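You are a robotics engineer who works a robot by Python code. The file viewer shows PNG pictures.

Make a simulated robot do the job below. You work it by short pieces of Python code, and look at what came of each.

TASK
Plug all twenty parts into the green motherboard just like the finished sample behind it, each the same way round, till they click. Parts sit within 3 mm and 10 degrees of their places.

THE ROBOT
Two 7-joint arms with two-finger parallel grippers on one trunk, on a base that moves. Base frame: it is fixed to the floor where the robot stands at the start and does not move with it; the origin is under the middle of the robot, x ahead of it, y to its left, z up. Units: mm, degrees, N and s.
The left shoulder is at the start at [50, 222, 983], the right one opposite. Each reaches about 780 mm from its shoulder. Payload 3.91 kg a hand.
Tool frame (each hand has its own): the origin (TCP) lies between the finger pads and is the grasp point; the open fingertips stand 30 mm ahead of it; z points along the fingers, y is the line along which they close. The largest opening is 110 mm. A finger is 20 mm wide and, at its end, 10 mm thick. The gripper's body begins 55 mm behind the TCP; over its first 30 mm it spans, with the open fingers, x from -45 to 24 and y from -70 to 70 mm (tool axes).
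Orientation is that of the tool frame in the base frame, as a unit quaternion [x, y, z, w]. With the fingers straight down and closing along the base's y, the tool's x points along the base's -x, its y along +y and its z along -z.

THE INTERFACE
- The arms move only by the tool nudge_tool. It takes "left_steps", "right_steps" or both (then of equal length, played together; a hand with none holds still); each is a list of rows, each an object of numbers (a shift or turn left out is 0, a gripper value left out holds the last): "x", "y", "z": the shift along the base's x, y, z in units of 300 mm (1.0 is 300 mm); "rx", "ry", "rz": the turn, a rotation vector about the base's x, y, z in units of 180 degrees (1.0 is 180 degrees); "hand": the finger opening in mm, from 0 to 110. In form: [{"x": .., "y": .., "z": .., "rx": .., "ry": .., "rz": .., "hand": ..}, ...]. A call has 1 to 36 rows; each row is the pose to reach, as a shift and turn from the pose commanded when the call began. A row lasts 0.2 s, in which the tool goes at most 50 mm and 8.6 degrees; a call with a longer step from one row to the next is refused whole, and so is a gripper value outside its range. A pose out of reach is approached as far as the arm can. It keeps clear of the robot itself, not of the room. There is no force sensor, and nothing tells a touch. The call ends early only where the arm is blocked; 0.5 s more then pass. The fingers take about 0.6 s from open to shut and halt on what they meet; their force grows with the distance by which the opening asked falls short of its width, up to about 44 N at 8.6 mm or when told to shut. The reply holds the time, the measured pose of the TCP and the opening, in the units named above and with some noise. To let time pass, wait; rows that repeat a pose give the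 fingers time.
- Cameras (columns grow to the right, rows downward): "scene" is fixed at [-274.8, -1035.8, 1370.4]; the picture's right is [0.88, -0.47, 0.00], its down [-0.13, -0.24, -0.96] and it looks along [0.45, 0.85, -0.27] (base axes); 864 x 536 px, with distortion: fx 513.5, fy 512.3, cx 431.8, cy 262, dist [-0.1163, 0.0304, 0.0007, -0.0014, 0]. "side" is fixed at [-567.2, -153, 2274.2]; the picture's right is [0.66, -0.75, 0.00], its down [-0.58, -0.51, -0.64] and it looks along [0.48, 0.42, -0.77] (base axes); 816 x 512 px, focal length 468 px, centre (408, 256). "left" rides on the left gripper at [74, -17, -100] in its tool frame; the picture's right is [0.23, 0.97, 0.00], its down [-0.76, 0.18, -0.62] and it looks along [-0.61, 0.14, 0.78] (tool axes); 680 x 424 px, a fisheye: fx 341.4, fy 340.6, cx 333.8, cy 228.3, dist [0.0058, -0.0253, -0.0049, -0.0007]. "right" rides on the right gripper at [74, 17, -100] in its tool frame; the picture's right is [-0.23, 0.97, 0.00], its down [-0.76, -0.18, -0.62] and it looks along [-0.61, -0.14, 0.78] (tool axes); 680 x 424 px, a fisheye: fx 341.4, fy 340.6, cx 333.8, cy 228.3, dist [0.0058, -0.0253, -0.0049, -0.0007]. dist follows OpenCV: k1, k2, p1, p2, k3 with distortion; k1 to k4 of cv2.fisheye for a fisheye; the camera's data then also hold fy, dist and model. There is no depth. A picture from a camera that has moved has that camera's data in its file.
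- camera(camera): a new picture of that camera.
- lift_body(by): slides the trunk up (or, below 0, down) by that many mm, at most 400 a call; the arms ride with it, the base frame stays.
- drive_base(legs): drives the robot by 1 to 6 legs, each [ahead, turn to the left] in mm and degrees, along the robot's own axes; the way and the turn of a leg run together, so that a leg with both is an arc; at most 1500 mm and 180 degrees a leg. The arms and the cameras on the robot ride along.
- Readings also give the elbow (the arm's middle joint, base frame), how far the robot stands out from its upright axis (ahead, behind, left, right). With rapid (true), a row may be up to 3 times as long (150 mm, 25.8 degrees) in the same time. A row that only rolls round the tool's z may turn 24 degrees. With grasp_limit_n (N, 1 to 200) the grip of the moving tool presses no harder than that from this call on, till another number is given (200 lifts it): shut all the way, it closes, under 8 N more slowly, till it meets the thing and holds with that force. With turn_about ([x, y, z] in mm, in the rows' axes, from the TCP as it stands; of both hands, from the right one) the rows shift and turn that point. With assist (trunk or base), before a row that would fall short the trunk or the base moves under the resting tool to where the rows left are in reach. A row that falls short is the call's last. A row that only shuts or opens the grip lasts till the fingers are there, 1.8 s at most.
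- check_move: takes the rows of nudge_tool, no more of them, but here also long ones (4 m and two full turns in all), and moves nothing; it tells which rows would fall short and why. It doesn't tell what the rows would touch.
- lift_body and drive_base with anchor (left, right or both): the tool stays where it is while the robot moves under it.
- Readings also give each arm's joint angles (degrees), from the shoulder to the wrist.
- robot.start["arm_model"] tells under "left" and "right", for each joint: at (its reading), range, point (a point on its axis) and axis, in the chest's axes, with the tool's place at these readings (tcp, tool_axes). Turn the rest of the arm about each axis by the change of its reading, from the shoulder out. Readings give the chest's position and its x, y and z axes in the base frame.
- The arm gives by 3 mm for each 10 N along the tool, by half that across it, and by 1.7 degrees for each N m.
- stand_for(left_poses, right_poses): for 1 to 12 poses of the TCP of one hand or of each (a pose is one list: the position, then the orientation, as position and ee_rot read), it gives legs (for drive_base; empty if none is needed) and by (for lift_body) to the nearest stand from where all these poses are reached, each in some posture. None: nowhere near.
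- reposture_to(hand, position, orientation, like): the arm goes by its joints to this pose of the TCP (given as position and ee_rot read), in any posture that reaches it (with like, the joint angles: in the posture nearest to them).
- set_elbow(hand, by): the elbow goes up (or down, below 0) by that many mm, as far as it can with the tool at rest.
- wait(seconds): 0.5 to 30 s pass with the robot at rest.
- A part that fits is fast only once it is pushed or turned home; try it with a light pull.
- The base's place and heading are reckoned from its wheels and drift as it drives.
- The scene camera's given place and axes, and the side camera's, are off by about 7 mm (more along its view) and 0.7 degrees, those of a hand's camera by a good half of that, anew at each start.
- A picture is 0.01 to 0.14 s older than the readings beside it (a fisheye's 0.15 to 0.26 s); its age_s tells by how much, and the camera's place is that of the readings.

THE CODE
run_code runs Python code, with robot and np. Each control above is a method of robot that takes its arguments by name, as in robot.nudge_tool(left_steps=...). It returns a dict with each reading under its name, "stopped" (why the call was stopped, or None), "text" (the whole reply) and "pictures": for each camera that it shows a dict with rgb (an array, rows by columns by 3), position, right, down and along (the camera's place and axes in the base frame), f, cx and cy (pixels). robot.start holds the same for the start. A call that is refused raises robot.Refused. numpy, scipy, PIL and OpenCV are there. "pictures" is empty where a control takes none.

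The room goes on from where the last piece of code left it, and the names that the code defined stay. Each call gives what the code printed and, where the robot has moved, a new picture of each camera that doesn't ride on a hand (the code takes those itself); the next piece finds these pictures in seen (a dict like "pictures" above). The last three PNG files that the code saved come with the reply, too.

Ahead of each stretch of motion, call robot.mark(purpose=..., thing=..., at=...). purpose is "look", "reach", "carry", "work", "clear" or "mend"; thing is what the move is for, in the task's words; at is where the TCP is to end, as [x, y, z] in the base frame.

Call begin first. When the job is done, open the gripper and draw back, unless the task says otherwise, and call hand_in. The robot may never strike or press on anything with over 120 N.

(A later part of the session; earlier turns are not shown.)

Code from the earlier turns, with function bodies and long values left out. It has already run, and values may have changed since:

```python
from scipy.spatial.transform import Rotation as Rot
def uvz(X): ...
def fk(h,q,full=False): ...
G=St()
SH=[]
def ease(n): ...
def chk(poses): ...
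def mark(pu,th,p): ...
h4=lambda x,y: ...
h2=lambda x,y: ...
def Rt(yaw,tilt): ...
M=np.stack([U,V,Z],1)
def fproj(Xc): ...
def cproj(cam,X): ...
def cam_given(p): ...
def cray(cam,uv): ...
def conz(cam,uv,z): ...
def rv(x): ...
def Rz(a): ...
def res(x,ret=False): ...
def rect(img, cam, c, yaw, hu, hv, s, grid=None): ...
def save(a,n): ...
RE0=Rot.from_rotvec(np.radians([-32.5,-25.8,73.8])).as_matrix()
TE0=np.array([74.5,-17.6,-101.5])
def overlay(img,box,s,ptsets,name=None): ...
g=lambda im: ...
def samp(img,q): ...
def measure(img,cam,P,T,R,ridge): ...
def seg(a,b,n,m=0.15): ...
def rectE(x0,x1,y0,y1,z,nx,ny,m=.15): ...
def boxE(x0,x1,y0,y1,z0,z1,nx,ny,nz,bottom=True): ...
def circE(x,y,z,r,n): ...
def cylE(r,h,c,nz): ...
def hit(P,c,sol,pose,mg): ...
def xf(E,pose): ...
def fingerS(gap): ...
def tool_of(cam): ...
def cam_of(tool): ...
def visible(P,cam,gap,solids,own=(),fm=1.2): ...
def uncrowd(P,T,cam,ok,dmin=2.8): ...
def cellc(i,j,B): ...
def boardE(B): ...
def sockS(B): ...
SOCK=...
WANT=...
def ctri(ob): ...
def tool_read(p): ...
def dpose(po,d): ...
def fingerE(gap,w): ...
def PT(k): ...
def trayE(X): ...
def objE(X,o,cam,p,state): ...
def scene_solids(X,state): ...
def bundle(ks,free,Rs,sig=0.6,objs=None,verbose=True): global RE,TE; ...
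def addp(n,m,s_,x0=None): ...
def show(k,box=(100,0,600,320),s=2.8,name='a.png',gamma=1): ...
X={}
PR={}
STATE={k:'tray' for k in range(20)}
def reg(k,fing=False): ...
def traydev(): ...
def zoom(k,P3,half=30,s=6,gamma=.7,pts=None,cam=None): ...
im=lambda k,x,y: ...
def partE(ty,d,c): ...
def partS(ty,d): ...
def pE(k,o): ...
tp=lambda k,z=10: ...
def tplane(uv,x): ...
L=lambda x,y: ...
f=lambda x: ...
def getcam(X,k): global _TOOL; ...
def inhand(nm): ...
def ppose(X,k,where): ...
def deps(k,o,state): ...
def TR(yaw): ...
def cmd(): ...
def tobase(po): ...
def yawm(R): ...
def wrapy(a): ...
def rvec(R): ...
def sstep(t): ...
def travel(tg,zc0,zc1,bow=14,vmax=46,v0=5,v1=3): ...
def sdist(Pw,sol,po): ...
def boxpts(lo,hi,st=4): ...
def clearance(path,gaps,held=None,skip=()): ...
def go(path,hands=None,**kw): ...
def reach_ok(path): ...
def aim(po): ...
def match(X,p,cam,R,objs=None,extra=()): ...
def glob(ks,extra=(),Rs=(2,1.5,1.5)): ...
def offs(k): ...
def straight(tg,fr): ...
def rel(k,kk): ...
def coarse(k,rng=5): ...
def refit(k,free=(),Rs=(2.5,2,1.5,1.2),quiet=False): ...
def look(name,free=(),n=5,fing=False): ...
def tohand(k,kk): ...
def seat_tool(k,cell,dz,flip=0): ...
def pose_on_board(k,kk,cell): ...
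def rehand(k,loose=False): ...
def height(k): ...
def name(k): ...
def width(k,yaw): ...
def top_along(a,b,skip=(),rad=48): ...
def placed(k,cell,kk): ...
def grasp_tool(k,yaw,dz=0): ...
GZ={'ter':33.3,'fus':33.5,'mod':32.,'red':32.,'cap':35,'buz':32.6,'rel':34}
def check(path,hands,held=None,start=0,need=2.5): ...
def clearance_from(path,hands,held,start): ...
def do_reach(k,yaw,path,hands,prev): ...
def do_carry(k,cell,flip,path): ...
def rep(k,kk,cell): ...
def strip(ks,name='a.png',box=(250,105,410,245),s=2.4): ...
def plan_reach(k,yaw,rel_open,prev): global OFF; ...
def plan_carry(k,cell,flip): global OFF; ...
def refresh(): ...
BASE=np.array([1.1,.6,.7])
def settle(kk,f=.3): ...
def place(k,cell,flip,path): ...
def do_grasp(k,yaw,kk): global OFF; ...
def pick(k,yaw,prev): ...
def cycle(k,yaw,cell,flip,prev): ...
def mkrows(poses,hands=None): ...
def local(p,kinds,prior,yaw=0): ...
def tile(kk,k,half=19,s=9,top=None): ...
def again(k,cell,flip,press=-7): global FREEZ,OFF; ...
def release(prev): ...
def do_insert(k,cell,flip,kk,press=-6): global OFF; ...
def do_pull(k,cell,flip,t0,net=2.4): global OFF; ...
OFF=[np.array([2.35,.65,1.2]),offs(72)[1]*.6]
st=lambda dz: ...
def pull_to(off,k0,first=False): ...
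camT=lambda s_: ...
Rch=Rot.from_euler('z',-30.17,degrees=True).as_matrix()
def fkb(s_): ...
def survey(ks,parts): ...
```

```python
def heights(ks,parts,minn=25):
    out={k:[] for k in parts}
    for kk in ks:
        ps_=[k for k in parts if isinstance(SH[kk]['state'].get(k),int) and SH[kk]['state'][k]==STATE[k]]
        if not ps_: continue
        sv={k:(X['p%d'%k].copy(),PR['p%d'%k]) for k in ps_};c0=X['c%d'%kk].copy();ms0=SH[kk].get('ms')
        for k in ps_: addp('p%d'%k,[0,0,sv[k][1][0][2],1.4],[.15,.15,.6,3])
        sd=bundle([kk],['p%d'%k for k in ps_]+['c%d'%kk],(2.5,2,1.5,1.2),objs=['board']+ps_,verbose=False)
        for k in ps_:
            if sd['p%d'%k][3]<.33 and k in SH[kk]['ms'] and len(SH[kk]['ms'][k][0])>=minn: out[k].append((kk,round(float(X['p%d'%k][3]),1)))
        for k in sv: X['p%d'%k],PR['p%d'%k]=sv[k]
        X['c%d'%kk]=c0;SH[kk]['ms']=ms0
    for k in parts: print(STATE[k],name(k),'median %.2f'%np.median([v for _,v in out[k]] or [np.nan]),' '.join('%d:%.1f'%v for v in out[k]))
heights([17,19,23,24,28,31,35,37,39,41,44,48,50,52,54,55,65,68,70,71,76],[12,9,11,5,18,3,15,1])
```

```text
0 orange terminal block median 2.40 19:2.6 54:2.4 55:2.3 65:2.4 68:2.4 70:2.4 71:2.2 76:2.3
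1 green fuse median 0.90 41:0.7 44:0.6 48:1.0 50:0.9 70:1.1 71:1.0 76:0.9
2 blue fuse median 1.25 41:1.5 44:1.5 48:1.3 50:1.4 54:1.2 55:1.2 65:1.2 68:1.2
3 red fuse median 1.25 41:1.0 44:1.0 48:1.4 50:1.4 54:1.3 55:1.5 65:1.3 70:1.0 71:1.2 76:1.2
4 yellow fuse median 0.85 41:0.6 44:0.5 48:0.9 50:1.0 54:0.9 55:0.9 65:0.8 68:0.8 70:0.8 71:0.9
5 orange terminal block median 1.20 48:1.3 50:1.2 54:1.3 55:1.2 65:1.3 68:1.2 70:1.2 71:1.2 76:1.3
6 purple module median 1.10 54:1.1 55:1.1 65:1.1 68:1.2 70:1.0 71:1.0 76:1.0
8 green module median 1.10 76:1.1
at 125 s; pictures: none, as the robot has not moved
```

```python
addp('p12',[0,0,0,2.4],[.25,.25,.6,.3])
def grasp_tool(k,yaw,dz=0):
    pp=ppose(X,k,STATE[k]);return (pp[0]+[0,0,GZ[PT(k)[0]]+dz],TR((X['tg'][3] if STATE[k]=='tray' else X['yaw'][0])+yaw))
pn=lambda k:('t%d' if STATE[k]=='tray' else 'p%d')%k
def plan_reach(k,yaw,rel_open):
    global OFF
    g=grasp_tool(k,yaw,7);OFF=[local(g[0],('hov',),BASE,yaw),np.array([0,0,-.1])];tg=aim(g);c=cmd()
    mid=(tg[0]+c[0])*.5
    z0=top_along(c[0],mid)+30+6;z1=top_along(mid,tg[0])+30+7
    path=travel(tg,z0,z1,bow=12,v1=1);op=float(round(width(k,yaw)+10.5,1))
    return path,[rel_open if (i<3) else op for i in range(len(path))]
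def do_grasp(k,yaw,kk):
    global OFF
    assert SH[kk]['med']<.36
    OFF=settle(kk);a=aim(grasp_tool(k,yaw));w=width(k,yaw)
    go([aim(grasp_tool(k,yaw,2.5)),a,a],[None,None,0])
    kk=look('grip%d'%k,[pn(k)]);t,R=rel(k,kk);nm=tohand(k,kk);SH[kk]['state'][k]=nm
    bundle([kk],[nm],(2,1.5,1.2),objs=[k],verbose=False);print('  rel',t,'in hand',X[nm],'w',round(w,1))
    assert abs(SH[kk]['gap']-w)<3.5 and SH[kk]['med']<.36
    return kk
def pick(k,yaw,purpose='reach'):
    path,hands=plan_reach(k,yaw,G.hand);assert check(path,hands)
    mark(purpose,name(k),M@grasp_tool(k,yaw)[0])
    go(path,hands);kk=look('hov%d'%k,[pn(k)]);t,R=rel(k,kk);print('  part in tool',t,'dev',X[pn(k)])
    return do_grasp(k,yaw,kk)
def do_pull(k,cell,flip,t0,off=-.3):
    k0=len(SH)-1;c=cmd();a=(np.r_[c[0][:2],SH[k0]['_tool'][0][2]-off],c[1])
    go([(a[0]-[0,0,1.5],c[1]),a,a]);nm=rehand(k);kk=look('pull%d'%cell,[nm]);t,r,a=pose_on_board(k,kk,cell)
    dz=SH[kk]['_tool'][0][2]-SH[k0]['_tool'][0][2];dr=(SH[kk]['mp']-SH[k0]['mp'])[2];ok=t[2]<1.6 and dz<.35 and abs(dr)<.6
    print('  rose by %.2f'%dz,'readings %.2f'%dr,'HOLDS' if ok else 'LOOSE?');return kk,ok
def release(prev):
    ro=float(round(G.r['left_finger_gap']+11.5,1));k0=len(SH)-1;c=cmd()
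    mark('clear',name(prev),M@(c[0]+[0,0,25]))
    PR['p%d'%prev][1][:]=[.15,.15,.6,2]
    go([c],[ro]);kk=look('rel%d'%prev,['p%d'%prev]);up=SH[kk]['_tool'][0]-SH[k0]['_tool'][0]
    print('  sprang',up,'part',X['p%d'%prev]);return kk
kg=pick(12,180,'mend')
OFF=settle(kg,.3);OFF[0][2]=1.
k,cell,flip=12,0,0;st=lambda dz:aim(seat_tool(k,cell,dz,flip))
go([st(dz) for dz in (7,16,20,16,10,7,4,0,-4,-6)]);nm=rehand(k);k0=look('press0',[nm]);t,r,a=rep(k,k0,cell)
mark('work',name(k),M@seat_tool(k,cell,1,flip)[0])
if t[2]<1.6:
    kk,ok=do_pull(k,cell,flip,t)
    if ok: placed(k,cell,kk);kk=release(k)
strip([kg,k0,kk])
```

```text
rows 10 clear (4.0, 1, 0) every row is in reach
#77 hov12 t=127.4 [595.97 143.9  862.01] -179.0 off [4.51 1.33 4.18] [ 0.16  0.34 -0.24] vs read [2.69 1.85 3.01] n 723 med 0.19 gap 35.8 ch 1216.7
  part in tool [-1.48  1.48 42.46] dev [0.04 0.04 0.06 2.37]
#78 grip12 t=128.6 [593.78 142.37 852.41] -179.0 off [3.63 0.86 1.3 ] [ 0.18  0.02 -0.28] vs read [ 3.07 -1.05 -0.89] n 688 med 0.19 gap 24.9 ch 1216.7
  rel [ 0.4   0.07 32.83] in hand [ 0.43  0.05 32.81  0.03 -0.07 -0.02] w 25.6
#79 press0 t=130.9 [593.85 142.49 851.19] -179.0 off [3.55 0.66 8.2 ] [ 0.37 -0.17 -0.3 ] vs read [ 2.58 -0.57 -1.21] n 693 med 0.20 gap 24.9 ch 1216.7
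  on board [0.18 0.14 1.21] [ 0.28 -0.08 -0.14] hand [ 0.44  0.03 32.79  0.02 -0.11 -0.02] n 63
#80 pull0 t=131.6 [594.01 142.65 851.32] -179.0 off [ 3.71  0.82 -0.18] [ 0.18  0.09 -0.28] vs read [ 2.65 -0.47 -1.08] n 702 med 0.21 gap 24.9 ch 1219.7
  rose by 0.12 readings 0.00 HOLDS
#81 rel12 t=132.2 [595.26 142.55 852.15] -179.0 off [4.96 0.72 0.66] [ 0.24 -0.01 -0.27] vs read [ 3.49 -0.46  0.05] n 703 med 0.19 gap 36.8 ch 1219.9
  sprang [ 1.25 -0.1   0.83] part [0.06 0.02 0.01 1.14]
at 132 s; pictures: scene, side, a.png
```

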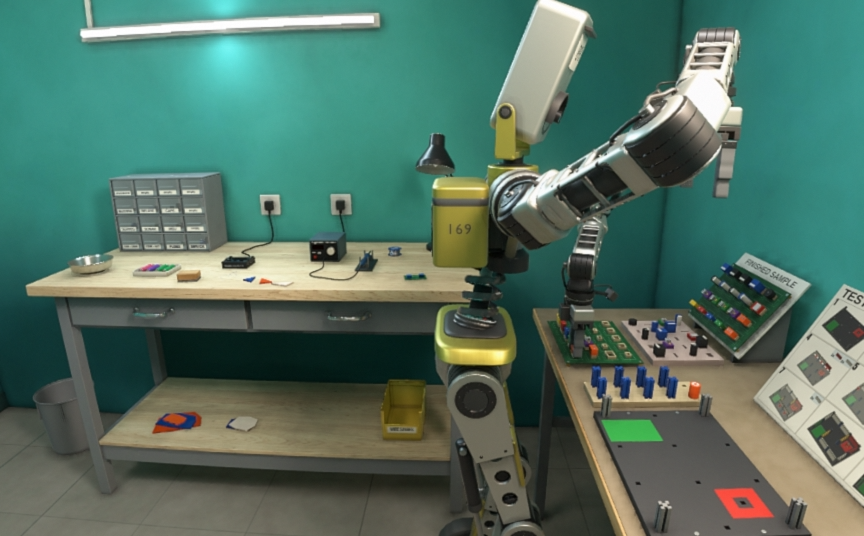

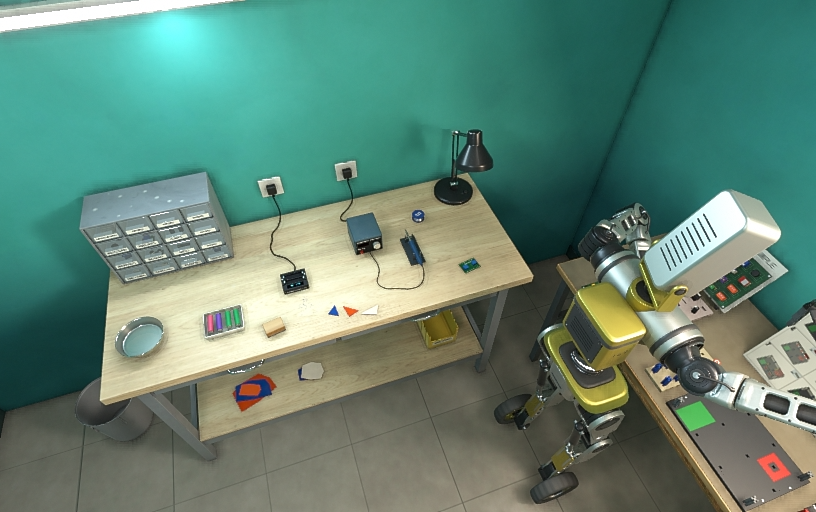

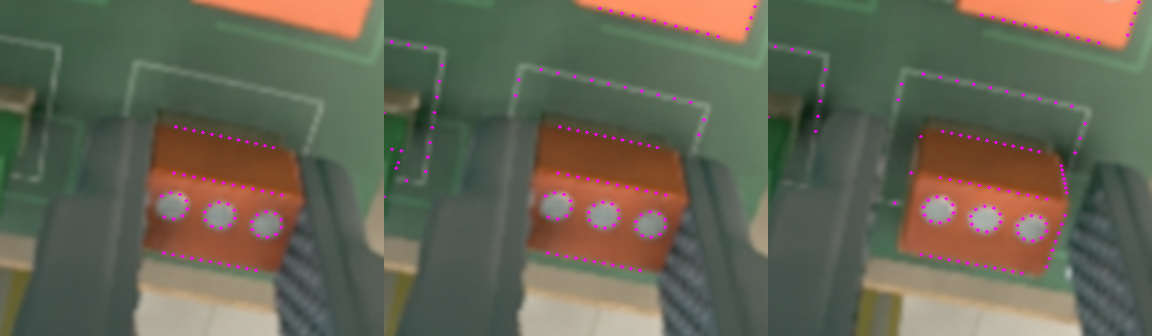

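```python
def plan_carry(k,cell,flip):
    global OFF
    g=seat_tool(k,cell,12.5,flip);OFF=[local(g[0],('hov',),BASE,yawm(g[1])),np.array([0,0,-.1])];OFF[0][2]=1.4;tg=aim(g);c=cmd();hz=X[STATE[k]][2]
    mid=(c[0]+tg[0])/2
    z0=top_along(c[0],mid)+hz+9+5;z1=max(top_along(mid,tg[0],rad=42)+hz+9+4,tg[0][2]+6)
    path=[(c[0]+[0,0,3.5],c[1])]+travel(tg,z0,z1,bow=12,v0=7)
    e=path[-1];path[-1]=(e[0]+[0,0,.8],e[1]);return path+[e]
def place(k,cell,flip,path):
    k0=do_carry(k,cell,flip,path);kk,t=do_insert(k,cell,flip,k0);ok=False
    if t[2]<1.6: kk,ok=do_pull(k,cell,flip,t,-.2)
    if ok: placed(k,cell,kk);kk=release(k);ok=X['p%d'%k][3]<1.8
    return ok,k0,kk
def cycle(k,yaw,cell,flip=0):
    assert PT(k)[0]==SOCK[cell//5][cell%5] and PT(k)[1]==WANT[cell//5][cell%5] and (flip==0 or PT(k)[0] in('fus','buz'))
    kg=pick(k,yaw)
    path=plan_carry(k,cell,flip);assert check(path,[G.r['left_finger_gap']+1]*40,k,start=3)
    ok,k0,kk=place(k,cell,flip,path);strip([kg,k0,kk],s=2.4);print('OK' if ok else 'NOT OK');return ok
cycle(14,180,7)
```

```text
rows 15 clear (5.2, 14, 14) every row is in reach
#82 hov14 t=135.5 [888.25 348.7  851.82] -179.0 off [3.09 0.88 1.87] [ 0.08  0.04 -0.25] vs read [2.6  0.87 1.52] n 632 med 0.22 gap 38.7 ch 1220.5
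  part in tool [-0.03  0.27 39.  ] dev [0.04 0.02 0.04]
#83 grip14 t=136.7 [887.63 349.11 845.23] -178.9 off [2.49 1.46 1.16] [ 0.17 -0.04 -0.28] vs read [ 1.86 -0.07 -0.27] n 627 med 0.22 gap 26.5 ch 1220.4
  rel [ 0.6   0.59 32.41] in hand [ 0.64  0.13 32.37  0.11  0.05 -0.23] w 27.8
rows 28 clear (12.6, 8, 4) every row is in reach
#84 hovS7 t=142.5 [636.46 241.53 863.18] 0.7 off [ 0.48 -1.51  2.52] [ 0.03 -0.02 -0.38] vs read [ 0.42 -0.41  0.18] n 1058 med 0.20 gap 26.5 ch 1219.1
  on board [-0.37 -1.58 13.67] [-0.1   0.1  -0.33] hand [ 0.63  0.22 32.33  0.13  0.11 -0.18] n 57
#85 mouth7 t=143.0 [637.21 242.71 860.67] 0.8 off [ 0.94 -1.69  2.41] [ 0.04 -0.07 -0.38] vs read [ 0.16 -1.83  0.87] n 1050 med 0.19 gap 26.5 ch 1219.1
  on board [ 0.3  -0.37 11.15] [-0.09  0.12 -0.24] hand [ 0.76  0.28 32.34  0.11  0.18 -0.1 ] n 58
#86 press7 t=144.2 [636.92 243.33 850.28] 1.3 off [ 0.79 -1.32  7.75] [-0.04 -0.07 -0.04] vs read [-0.04  0.6  -0.92] n 996 med 0.19 gap 26.5 ch 1219.7
  on board [0.07 0.19 0.77] [-0.18  0.17  0.27] hand [ 0.7   0.27 32.32  0.12  0.2  -0.14] n 55
#87 pull7 t=144.9 [636.94 243.41 850.29] 1.3 off [ 0.81 -1.24 -0.19] [-0.18 -0.06 -0.05] vs read [-0.05  0.55 -0.91] n 1000 med 0.20 gap 26.5 ch 1218.8
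  rose by 0.01 readings 0.00 HOLDS
#88 rel14 t=145.5 [637.8  244.82 851.02] 1.3 off [1.66 0.17 0.54] [-0.21  0.06 -0.07] vs read [-0.9  -0.47 -0.08] n 1001 med 0.21 gap 37.6 ch 1219.1
  sprang [0.85 1.4  0.73] part [-0.03  0.06  0.37  1.01]
OK
at 146 s; pictures: scene, side, a.png
```

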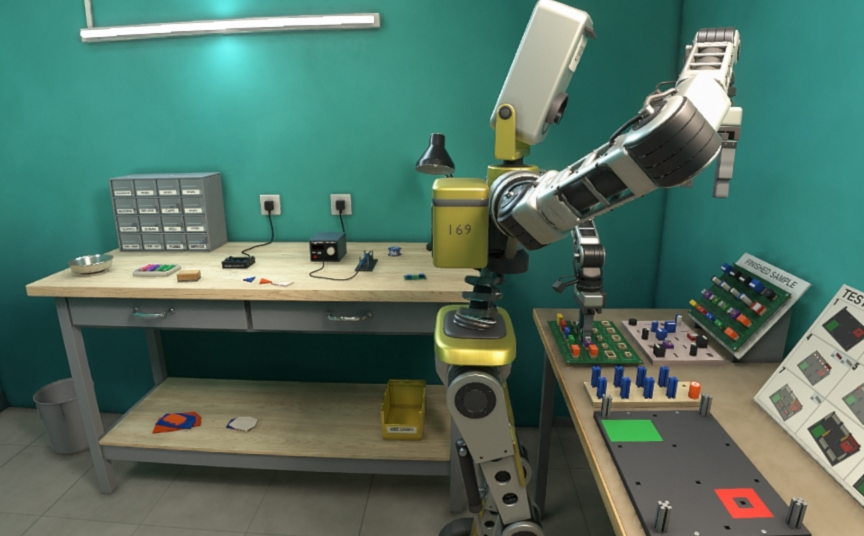

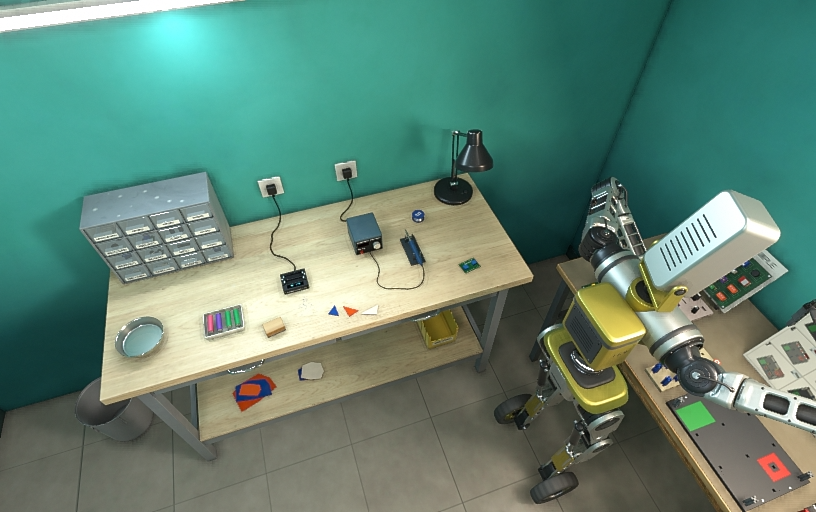

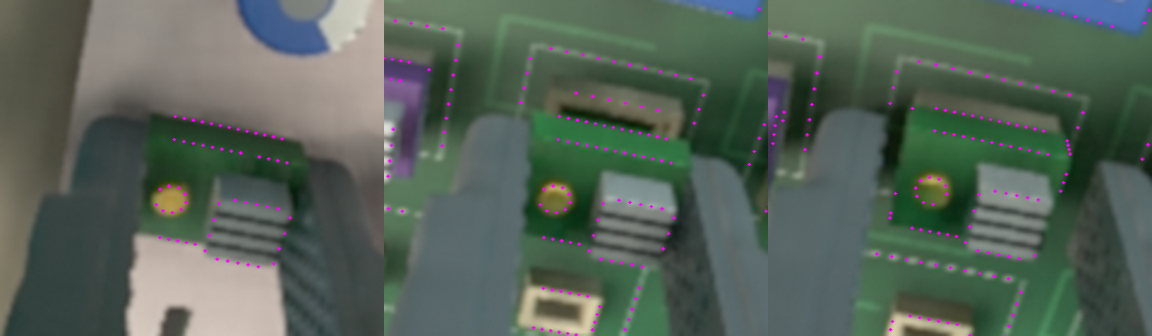

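```python
cycle(6,0,9)
```

```text
rows 12 clear (3.8, 14, 0) every row is in reach
#89 hov6 t=148.4 [845.5  196.86 851.11] 1.3 off [-0.65 -0.63  1.17] [-0.23  0.13  0.  ] vs read [-0.07  0.17 -0.29] n 621 med 0.19 gap 37.6 ch 1218.5
  part in tool [-1.83  0.74 38.29] dev [-0.04 -0.1  -0.12]
#90 grip6 t=149.4 [847.38 198.13 845.66] 1.3 off [-0.03  0.19  1.38] [-0.34  0.2   0.12] vs read [ 1.06 -0.42 -1.04] n 640 med 0.20 gap 27.0 ch 1218.4
  rel [-0.13 -0.05 32.84] in hand [-0.12  0.13 32.79  0.06 -0.04 -0.13] w 27.8
rows 15 clear (12.9, 1, 11) every row is in reach
#91 hovS9 t=152.9 [634.56 342.82 862.23] 1.2 off [ 1.12 -0.27  1.16] [-0.15  0.09  0.09] vs read [ 0.15  0.13 -1.67] n 1014 med 0.17 gap 27.0 ch 1216.5
  on board [ 0.57 -0.41 12.31] [-0.22  0.12  0.14] hand [-0.2   0.18 32.73  0.06  0.03 -0.08] n 59
#92 press9 t=154.1 [634.14 343.36 850.54] 0.7 off [1.24 0.   7.62] [-0.26  0.03 -0.34] vs read [-0.17 -1.26  0.54] n 940 med 0.18 gap 27.0 ch 1217.2
  on board [0.16 0.11 0.63] [-0.24  0.02 -0.35] hand [-0.13  0.18 32.72  0.07  0.04 -0.12] n 59
#93 pull9 t=154.8 [634.09 343.45 850.58] 0.7 off [ 1.19  0.1  -0.16] [-0.44 -0.05 -0.3 ] vs read [-0.26 -1.3   0.58] n 949 med 0.19 gap 27.0 ch 1216.7
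  rose by 0.04 readings 0.00 HOLDS
#94 rel6 t=155.5 [632.88 343.21 852.64] 0.8 off [-0.02 -0.14  1.9 ] [-0.04  0.07 -0.28] vs read [ 0.42  0.18 -0.46] n 939 med 0.18 gap 38.8 ch 1217.1
  sprang [-1.21 -0.24  2.06] part [-0.08  0.07  0.3   1.25]
OK
at 156 s; pictures: scene, side, a.png
```

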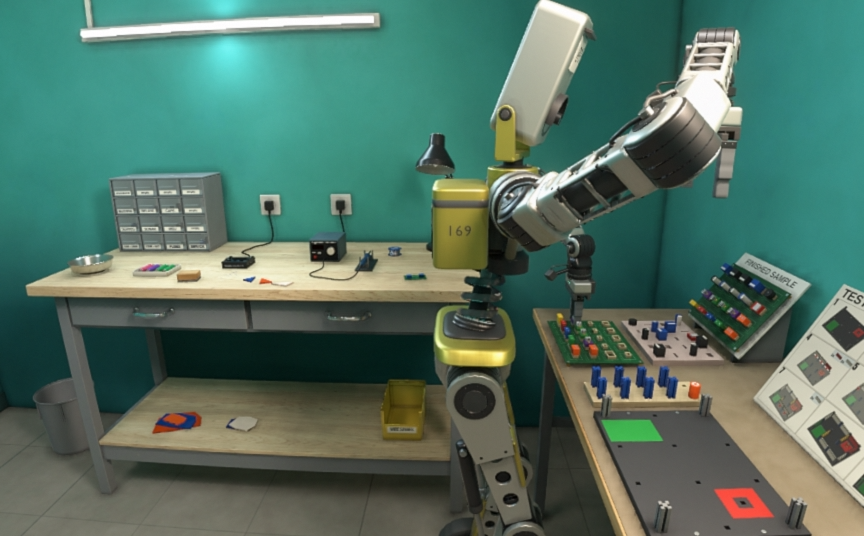

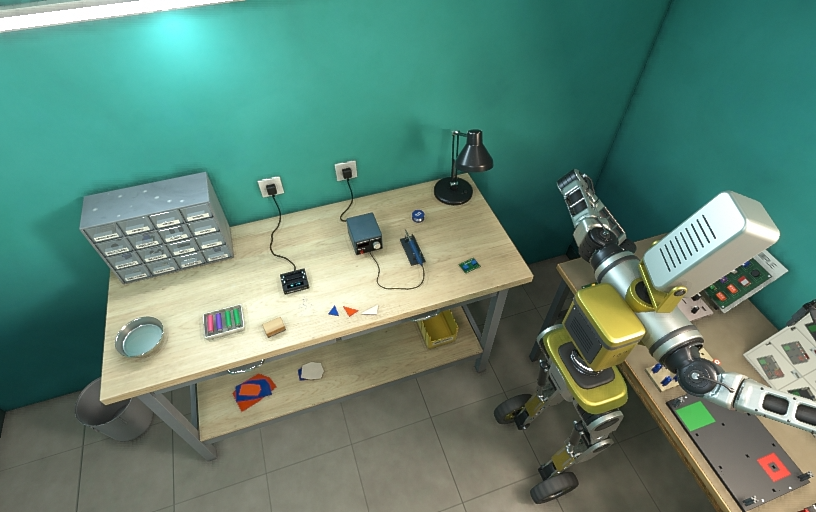

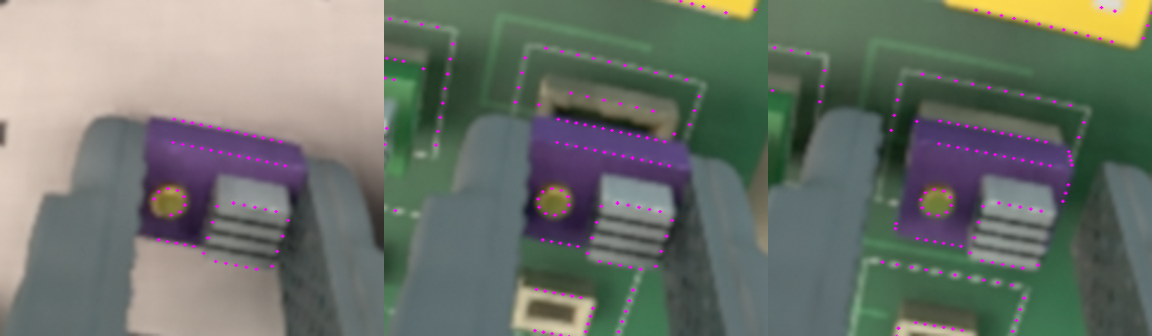

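```python
ims=[rect(SH[k]['f32'],getcam(X,k),np.r_[X['tg'][:2],X['trayz'][0]],X['tg'][3],95,130,3) for k in (89,82)]
save(np.hstack(ims),'a.png');print(X['trayz'],X['tg'],X['tray'])
```

```text
[812.13] [868.22 248.03 812.82   1.18] [868.23 248.14   1.16 180.44 256.42]
at 156 s; pictures: a.png
```

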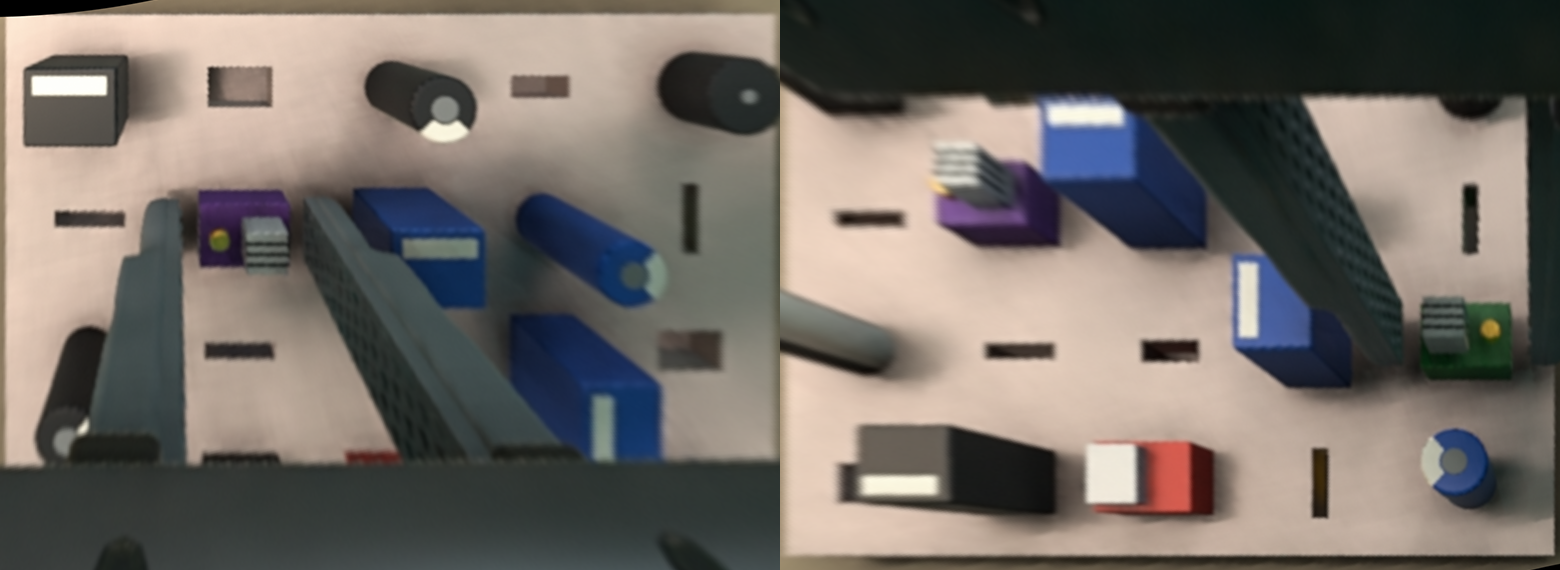

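```python
HOLE=[]
for k in range(20):
    if PT(k)[0]=='buz': continue
    a,b=(np.round(X['s_'+PT(k)[0]])-6)/2
    if PT(k)[2]%180: a,b=b,a
    HOLE.append(rectE(-a,a,-b,b,0,int(np.clip(a,2,7)),int(np.clip(b,2,7)),.28)+np.r_[(k//5-1.5)*44,(k%5-2)*50,0,0,0,0])
HOLE=np.concatenate(HOLE)
def trayE(X):
    x=X['tray'];return xf(np.r_[rectE(-x[3]/2,x[3]/2,-x[4]/2,x[4]/2,0,40,60,.03),HOLE],(np.array([x[0],x[1],X['trayz'][0]]),Rz(x[2])))
bundle([52,82,89,46],['tray','trayz','c52','c82','c89','c46'],(2,1.5,1.2));print(X['tray'],X['trayz'],X['tg'])
cycle(17,0,10)
```

```text
fit {52: (822, 0.24), 82: (730, 0.22), 89: (743, 0.19), 46: (716, 0.28)}
[868.28 248.06   1.22 180.48 256.3 ] [812.14] [868.22 248.03 812.82   1.18]
rows 14 clear (5.0, 6, 0) every row is in reach
#95 hov17 t=158.7 [934.26 249.33 851.4 ] 1.2 off [1.1  0.26 1.36] [-0.01  0.06 -0.04] vs read [ 0.59  0.05 -0.3 ] n 699 med 0.20 gap 40.2 ch 1217.1
  part in tool [ 0.02  0.03 38.58] dev [-0.01 -0.02 -0.02]
#96 grip17 t=159.9 [933.76 249.65 844.78] 1.2 off [0.66 0.54 0.56] [-0.09  0.07 -0.03] vs read [ 0.61 -0.49  0.48] n 704 med 0.21 gap 28.9 ch 1217.1
  rel [-0.55  0.06 31.96] in hand [-0.57  0.2  31.91  0.01 -0.2   0.08] w 29.5
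rows 15 clear (11.1, 7, 3) every row is in reach
#97 hovS10 t=163.1 [680.61 144.73 862.58] 1.2 off [0.03 0.64 2.38] [-0.03  0.08 -0.17] vs read [ 1.06 -0.52  0.18] n 1048 med 0.16 gap 28.9 ch 1220.1
  on board [-1.11  0.7  13.54] [-0.05 -0.13 -0.03] hand [-0.52  0.24 31.86  0.02 -0.21  0.04] n 47
#98 press10 t=164.4 [681.78 143.96 852.6 ] 1.2 off [ 0.3   0.46 10.55] [-0.08 -0.   -0.12] vs read [ 0.37 -0.53  3.2 ] n 1042 med 0.17 gap 28.9 ch 1220.8
  on board [ 0.01 -0.1   3.58] [-0.09 -0.3  -0.01] hand [-0.42  0.24 31.83  0.02 -0.25  0.03] n 46
NOT OK
at 164 s; pictures: scene, side, a.png
```

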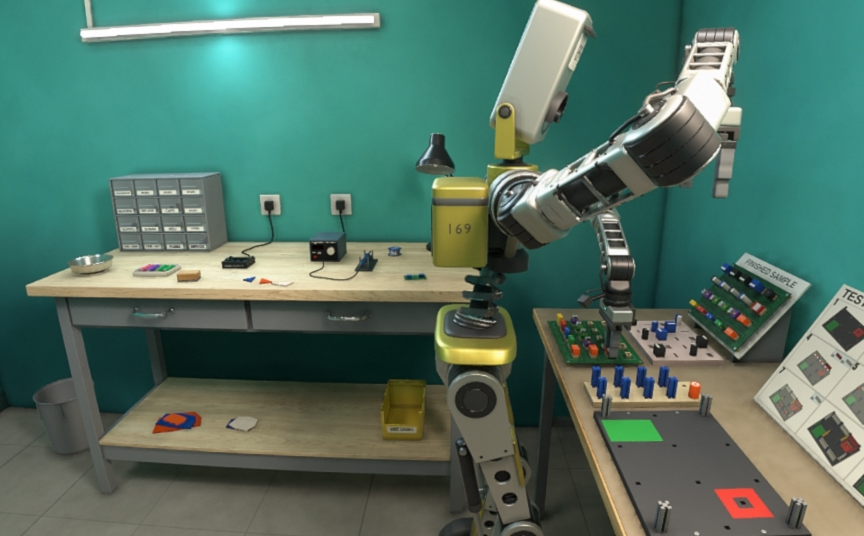

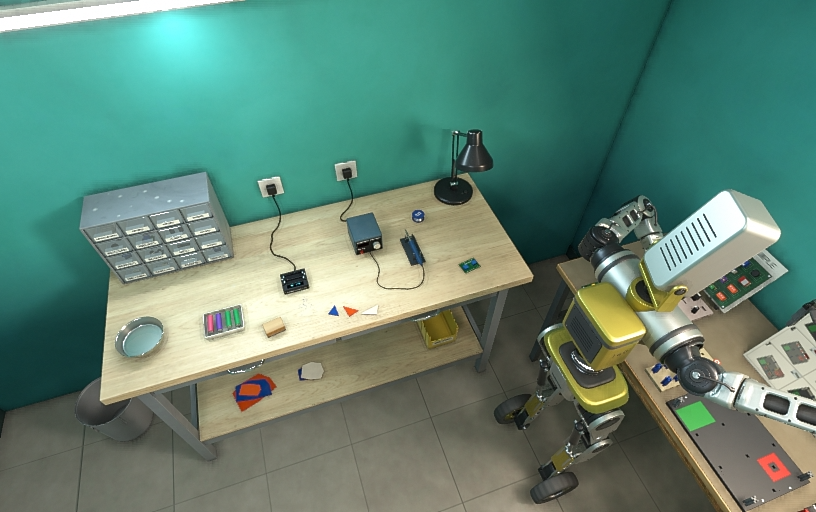

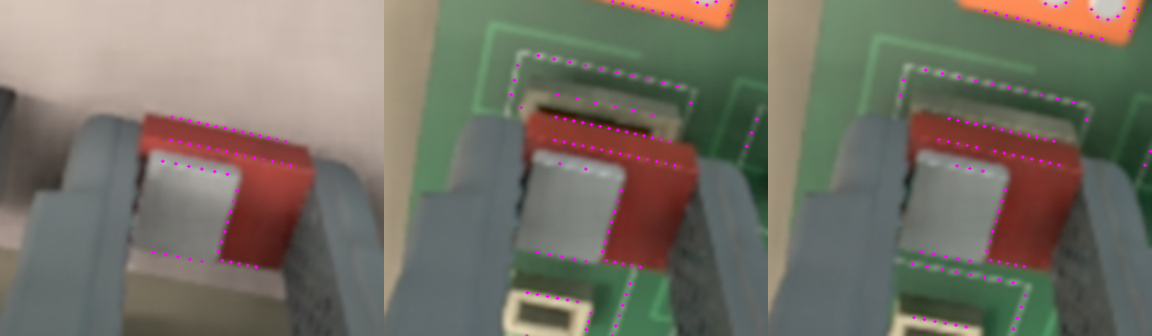

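```python
def do_insert(k,cell,flip,kk,press=-6):
    global OFF
    assert SH[kk]['med']<.36
    t,r,a=pose_on_board(k,kk,cell);st=lambda dz:aim(seat_tool(k,cell,dz,flip))
    OFF=settle(kk,.25);pre=[st(10)]
    for it in range(3):
        if np.hypot(t[0],t[1])<1.6: break
        go([st(10.2),st(10)]);nm=rehand(k);kk=look('mouth%d'%cell,[nm]);t,r,a=rep(k,kk,cell);o=offs(kk);OFF=[.3*OFF[0]+.7*o[0],.5*OFF[1]+.4*o[1]];pre=[]
    OFF[0][2]=1.
    mark('work',name(k),M@seat_tool(k,cell,1,flip)[0])
    go(pre+[st(7.5),st(4),st(-.5),st(press+1.5),st(press+.3),st(press)]);nm=rehand(k);kk=look('press%d'%cell,[nm]);t,r,a=rep(k,kk,cell)
    return kk,t
def finish(k,cell,flip=0):
    c=cmd();go([(c[0]-[0,0,.3],c[1])]);nm=rehand(k);kk=look('press%d'%cell,[nm]);t,r,a=rep(k,kk,cell);ok=False
    if t[2]<1.6: kk,ok=do_pull(k,cell,flip,t,-.2)
    if ok: placed(k,cell,kk);kk=release(k)
    strip([kk],s=3)
finish(17,10)
```

```text
#99 press10 t=164.9 [681.83 143.95 849.59] 1.1 off [0.35 0.45 7.85] [-0.08  0.04 -0.17] vs read [ 0.33 -0.59  0.19] n 1022 med 0.16 gap 28.9 ch 1220.7
  on board [ 0.14 -0.09  0.64] [-0.08 -0.31 -0.06] hand [-0.53  0.26 31.77  0.02 -0.3   0.04] n 46
#100 pull10 t=165.6 [681.88 143.96 849.6 ] 1.2 off [ 0.4   0.46 -0.2 ] [-0.08  0.12 -0.16] vs read [ 0.38 -0.58  0.2 ] n 1020 med 0.15 gap 28.9 ch 1219.6
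  rose by 0.00 readings 0.00 HOLDS
#101 rel17 t=166.5 [682.57 143.88 851.1 ] 1.2 off [1.09 0.38 1.3 ] [-0.1   0.19 -0.13] vs read [ 0.93 -0.05  0.2 ] n 1063 med 0.16 gap 40.7 ch 1220.0
  sprang [ 0.69 -0.08  1.5 ] part [-0.01 -0.01 -0.06  0.95]
at 166 s; pictures: scene, side, a.png
```

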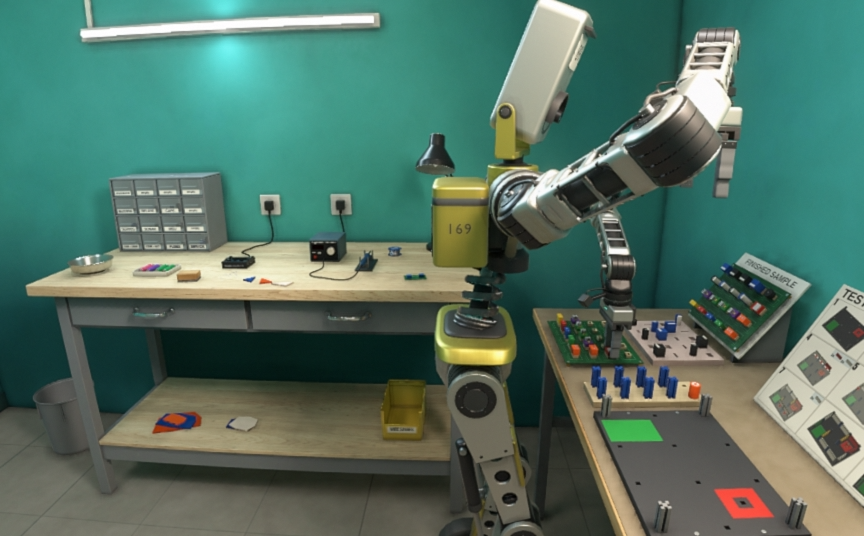

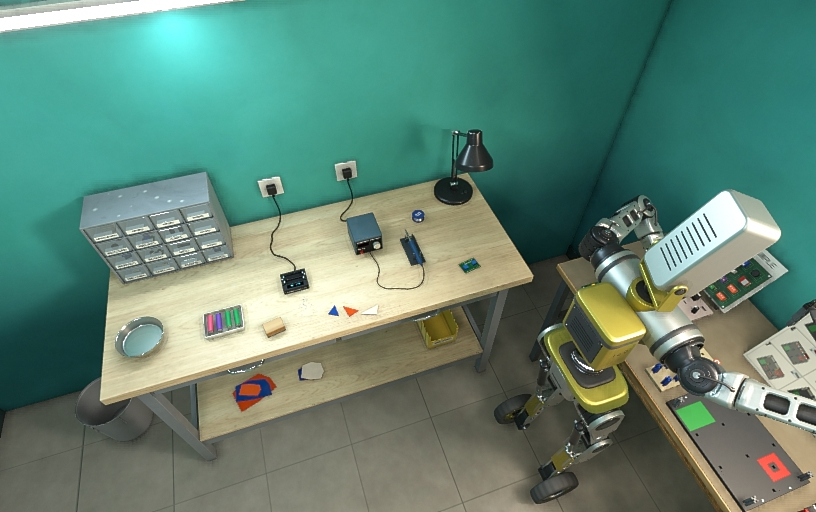

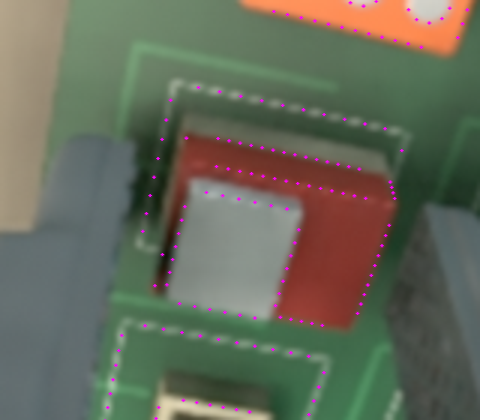

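```python
kg=pick(19,0);strip([kg-1,kg],s=3.5)
path=plan_carry(19,13,0);check(path,[19]*40,19,start=3)
```

```text
rows 14 clear (5.2, 17, 0) every row is in reach
#102 hov19 t=169.5 [932.39 348.37 855.02] 1.2 off [ 1.04 -0.36  2.26] [-0.14  0.01 -0.06] vs read [ 0.29 -0.41 -0.88] n 475 med 0.24 gap 27.9 ch 1221.3
  part in tool [ 0.26  0.95 42.2 ] dev [-0.06 -0.15  0.11]
#103 grip19 t=170.7 [931.15 350.14 848.14] 1.2 off [0.05 0.78 1.49] [-0.18  0.05 -0.03] vs read [-0.81  0.16 -0.76] n 423 med 0.31 gap 16.5 ch 1221.3
  rel [-1.05 -0.33 35.32] in hand [-1.08 -0.06 35.33  0.02  0.02 -0.19] w 17.6
rows 15 clear (16.8, 8, 3) every row is in reach
at 171 s; pictures: scene, side, a.png
```

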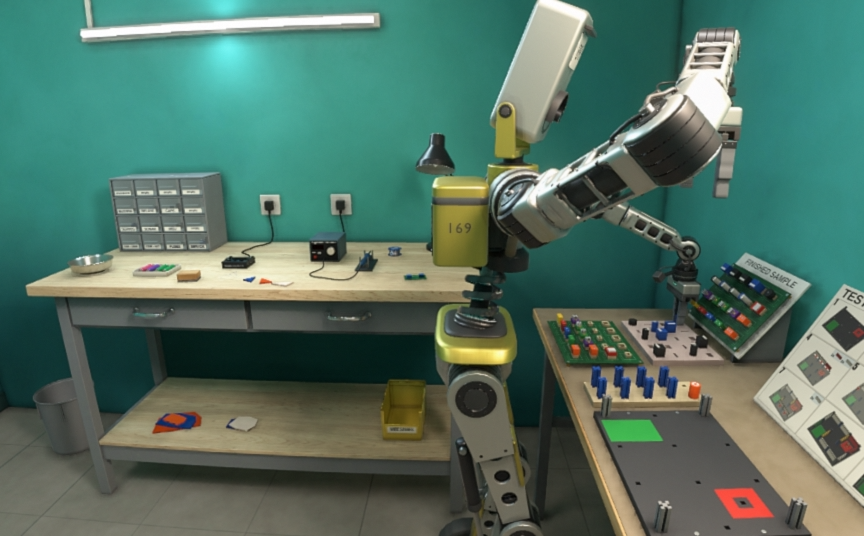

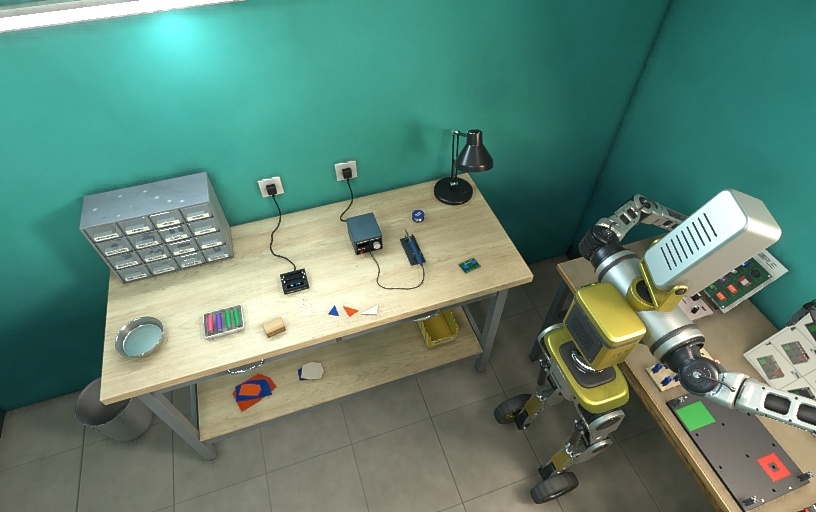

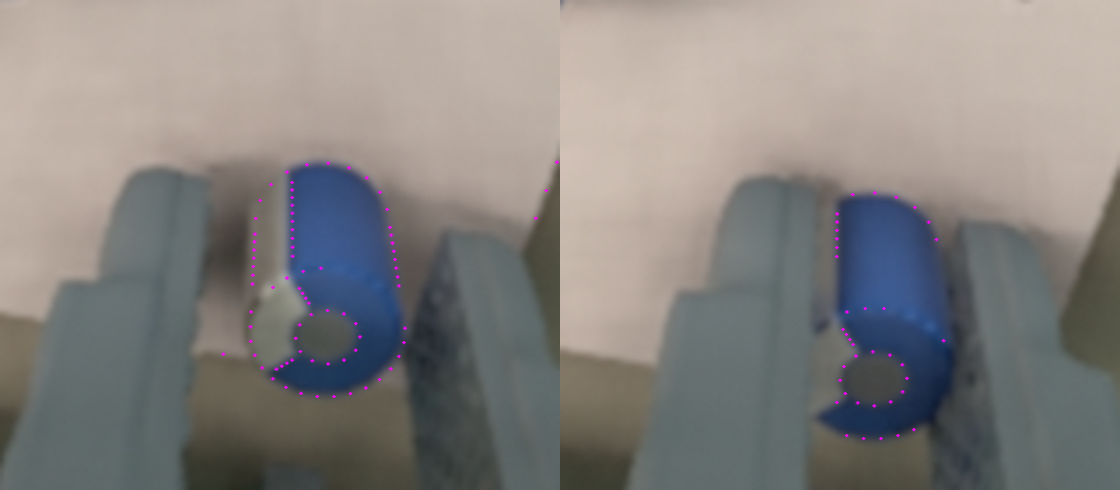

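```python
ok,k0,kk=place(19,13,0,path);strip([k0,kk],s=3);print(ok)
```

```text
#104 hovS13 t=174.0 [678.24 293.18 867.28] 1.2 off [ 0.85 -1.21  3.66] [-0.11  0.2   0.09] vs read [ 0.08 -0.78 -0.02] n 959 med 0.14 gap 16.5 ch 1216.2
  on board [-0.05 -1.17 14.74] [-0.13  0.23  0.32] hand [-0.99 -0.07 35.35  0.02  0.02 -0.32] n 38
#105 press13 t=175.6 [677.93 294.48 853.  ] 0.6 off [ 0.59 -0.79  7.47] [-0.21 -0.23 -0.18] vs read [-0.46 -0.67  0.1 ] n 985 med 0.16 gap 16.5 ch 1217.2
  on board [0.01 0.1  0.48] [-0.16 -0.32 -0.21] hand [-1.01 -0.06 35.34  0.01  0.03 -0.35] n 36
#106 pull13 t=176.3 [678.01 294.45 853.04] 0.6 off [ 0.68 -0.83 -0.16] [-0.17 -0.09 -0.16] vs read [-0.43 -0.61  0.14] n 989 med 0.16 gap 16.5 ch 1216.0
  rose by 0.04 readings 0.00 HOLDS
#107 rel19 t=177.0 [677.48 294.42 854.22] 0.7 off [ 0.15 -0.86  1.02] [-0.17 -0.1  -0.13] vs read [-0.03 -0.44 -0.88] n 1020 med 0.16 gap 28.3 ch 1216.3
  sprang [-0.53 -0.03  1.17] part [-0.06  0.19 -0.11  0.71]
True
at 177 s; pictures: scene, side, a.png
```

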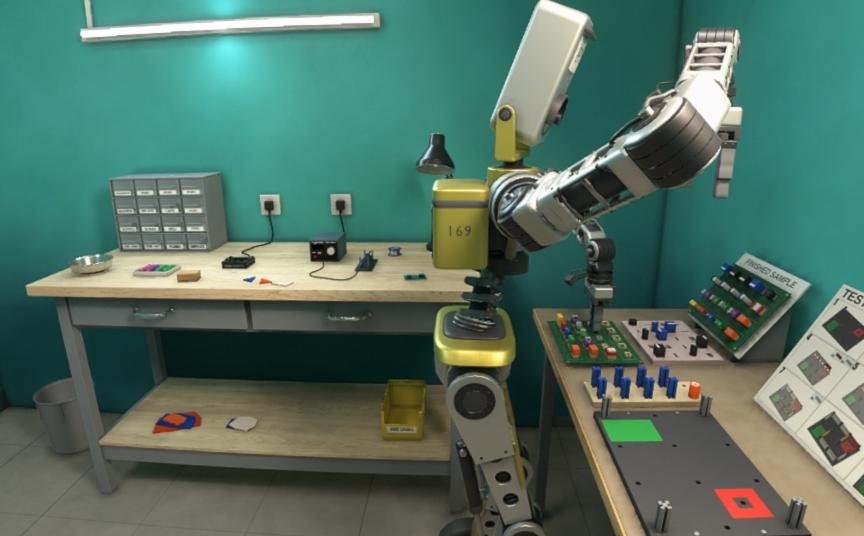

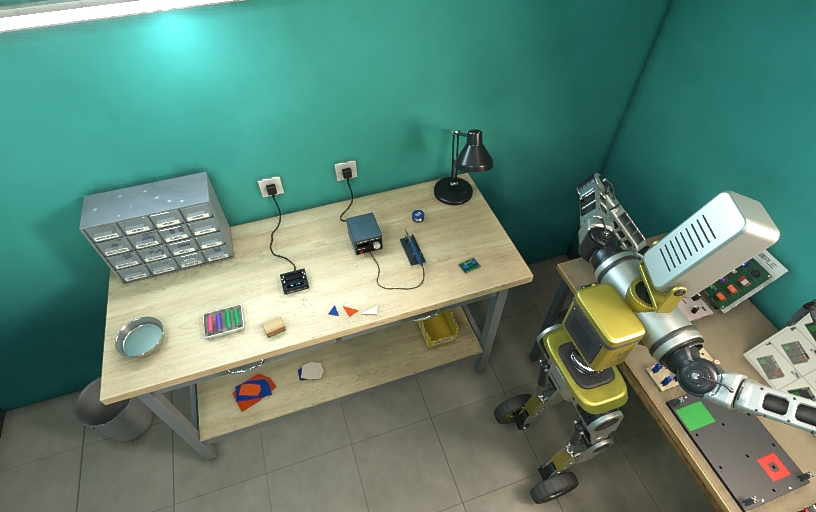

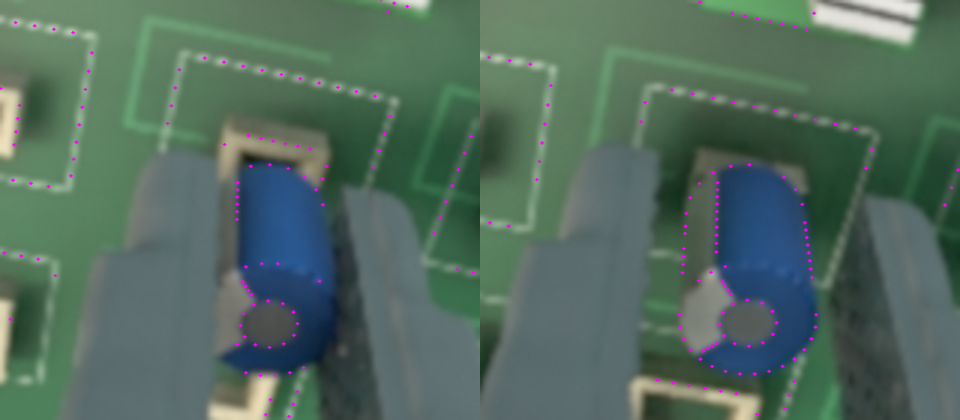

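```python
cycle(10,0,12)
```

```text
rows 13 clear (4.1, 19, 0) every row is in reach
#108 hov10 t=179.9 [893.38 148.72 855.44] 1.2 off [2.08 0.31 2.75] [-0.07  0.02 -0.08] vs read [ 0.21 -0.98  1.64] n 729 med 0.19 gap 28.3 ch 1220.0
  part in tool [ 1.05 -0.06 42.62] dev [ 0.05  0.08 -0.13]
#109 grip10 t=181.1 [892.57 148.56 847.43] 1.2 off [2.07 0.25 0.93] [-0.03  0.02 -0.03] vs read [ 1.15  0.03 -0.57] n 693 med 0.18 gap 16.4 ch 1220.0
  rel [ 0.34  0.19 34.61] in hand [ 0.36  0.17 34.62  0.09 -0.01  0.36] w 17.6
rows 29 clear (20.3, 0, 7) every row is in reach
#110 hovS12 t=187.3 [680.08 245.04 864.11] -178.5 off [2.97 0.84 1.21] [-0.01 -0.04 -0.14] vs read [ 2.3  -0.63 -0.79] n 1092 med 0.15 gap 16.4 ch 1217.5
  on board [ 0.29  0.55 12.33] [ 0.11 -0.04  0.27] hand [ 0.33  0.23 34.59  0.12 -0.    0.05] n 42
#111 press12 t=188.8 [679.72 244.11 852.56] -178.6 off [2.8  0.35 7.78] [ 0.1  -0.25  0.12] vs read [2.76 1.15 0.36] n 1023 med 0.17 gap 16.4 ch 1217.4
  on board [-0.01 -0.32  0.8 ] [ 0.25 -0.23  0.46] hand [ 0.3   0.25 34.58  0.15 -0.   -0.21] n 44
#112 pull12 t=189.5 [679.83 244.16 852.58] -178.6 off [ 2.91  0.4  -0.18] [ 0.03 -0.07  0.12] vs read [2.7  1.09 0.28] n 1024 med 0.16 gap 16.4 ch 1216.7
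  rose by 0.02 readings 0.10 HOLDS
#113 rel10 t=190.3 [681.38 244.22 853.87] -179.1 off [4.46 0.46 1.11] [-0.06  0.05 -0.36] vs read [ 3.05  0.43 -0.43] n 1001 med 0.17 gap 28.2 ch 1217.0
  sprang [1.55 0.06 1.29] part [ 0.04 -0.2   0.17  0.89]
OK
at 190 s; pictures: scene, side, a.png
```

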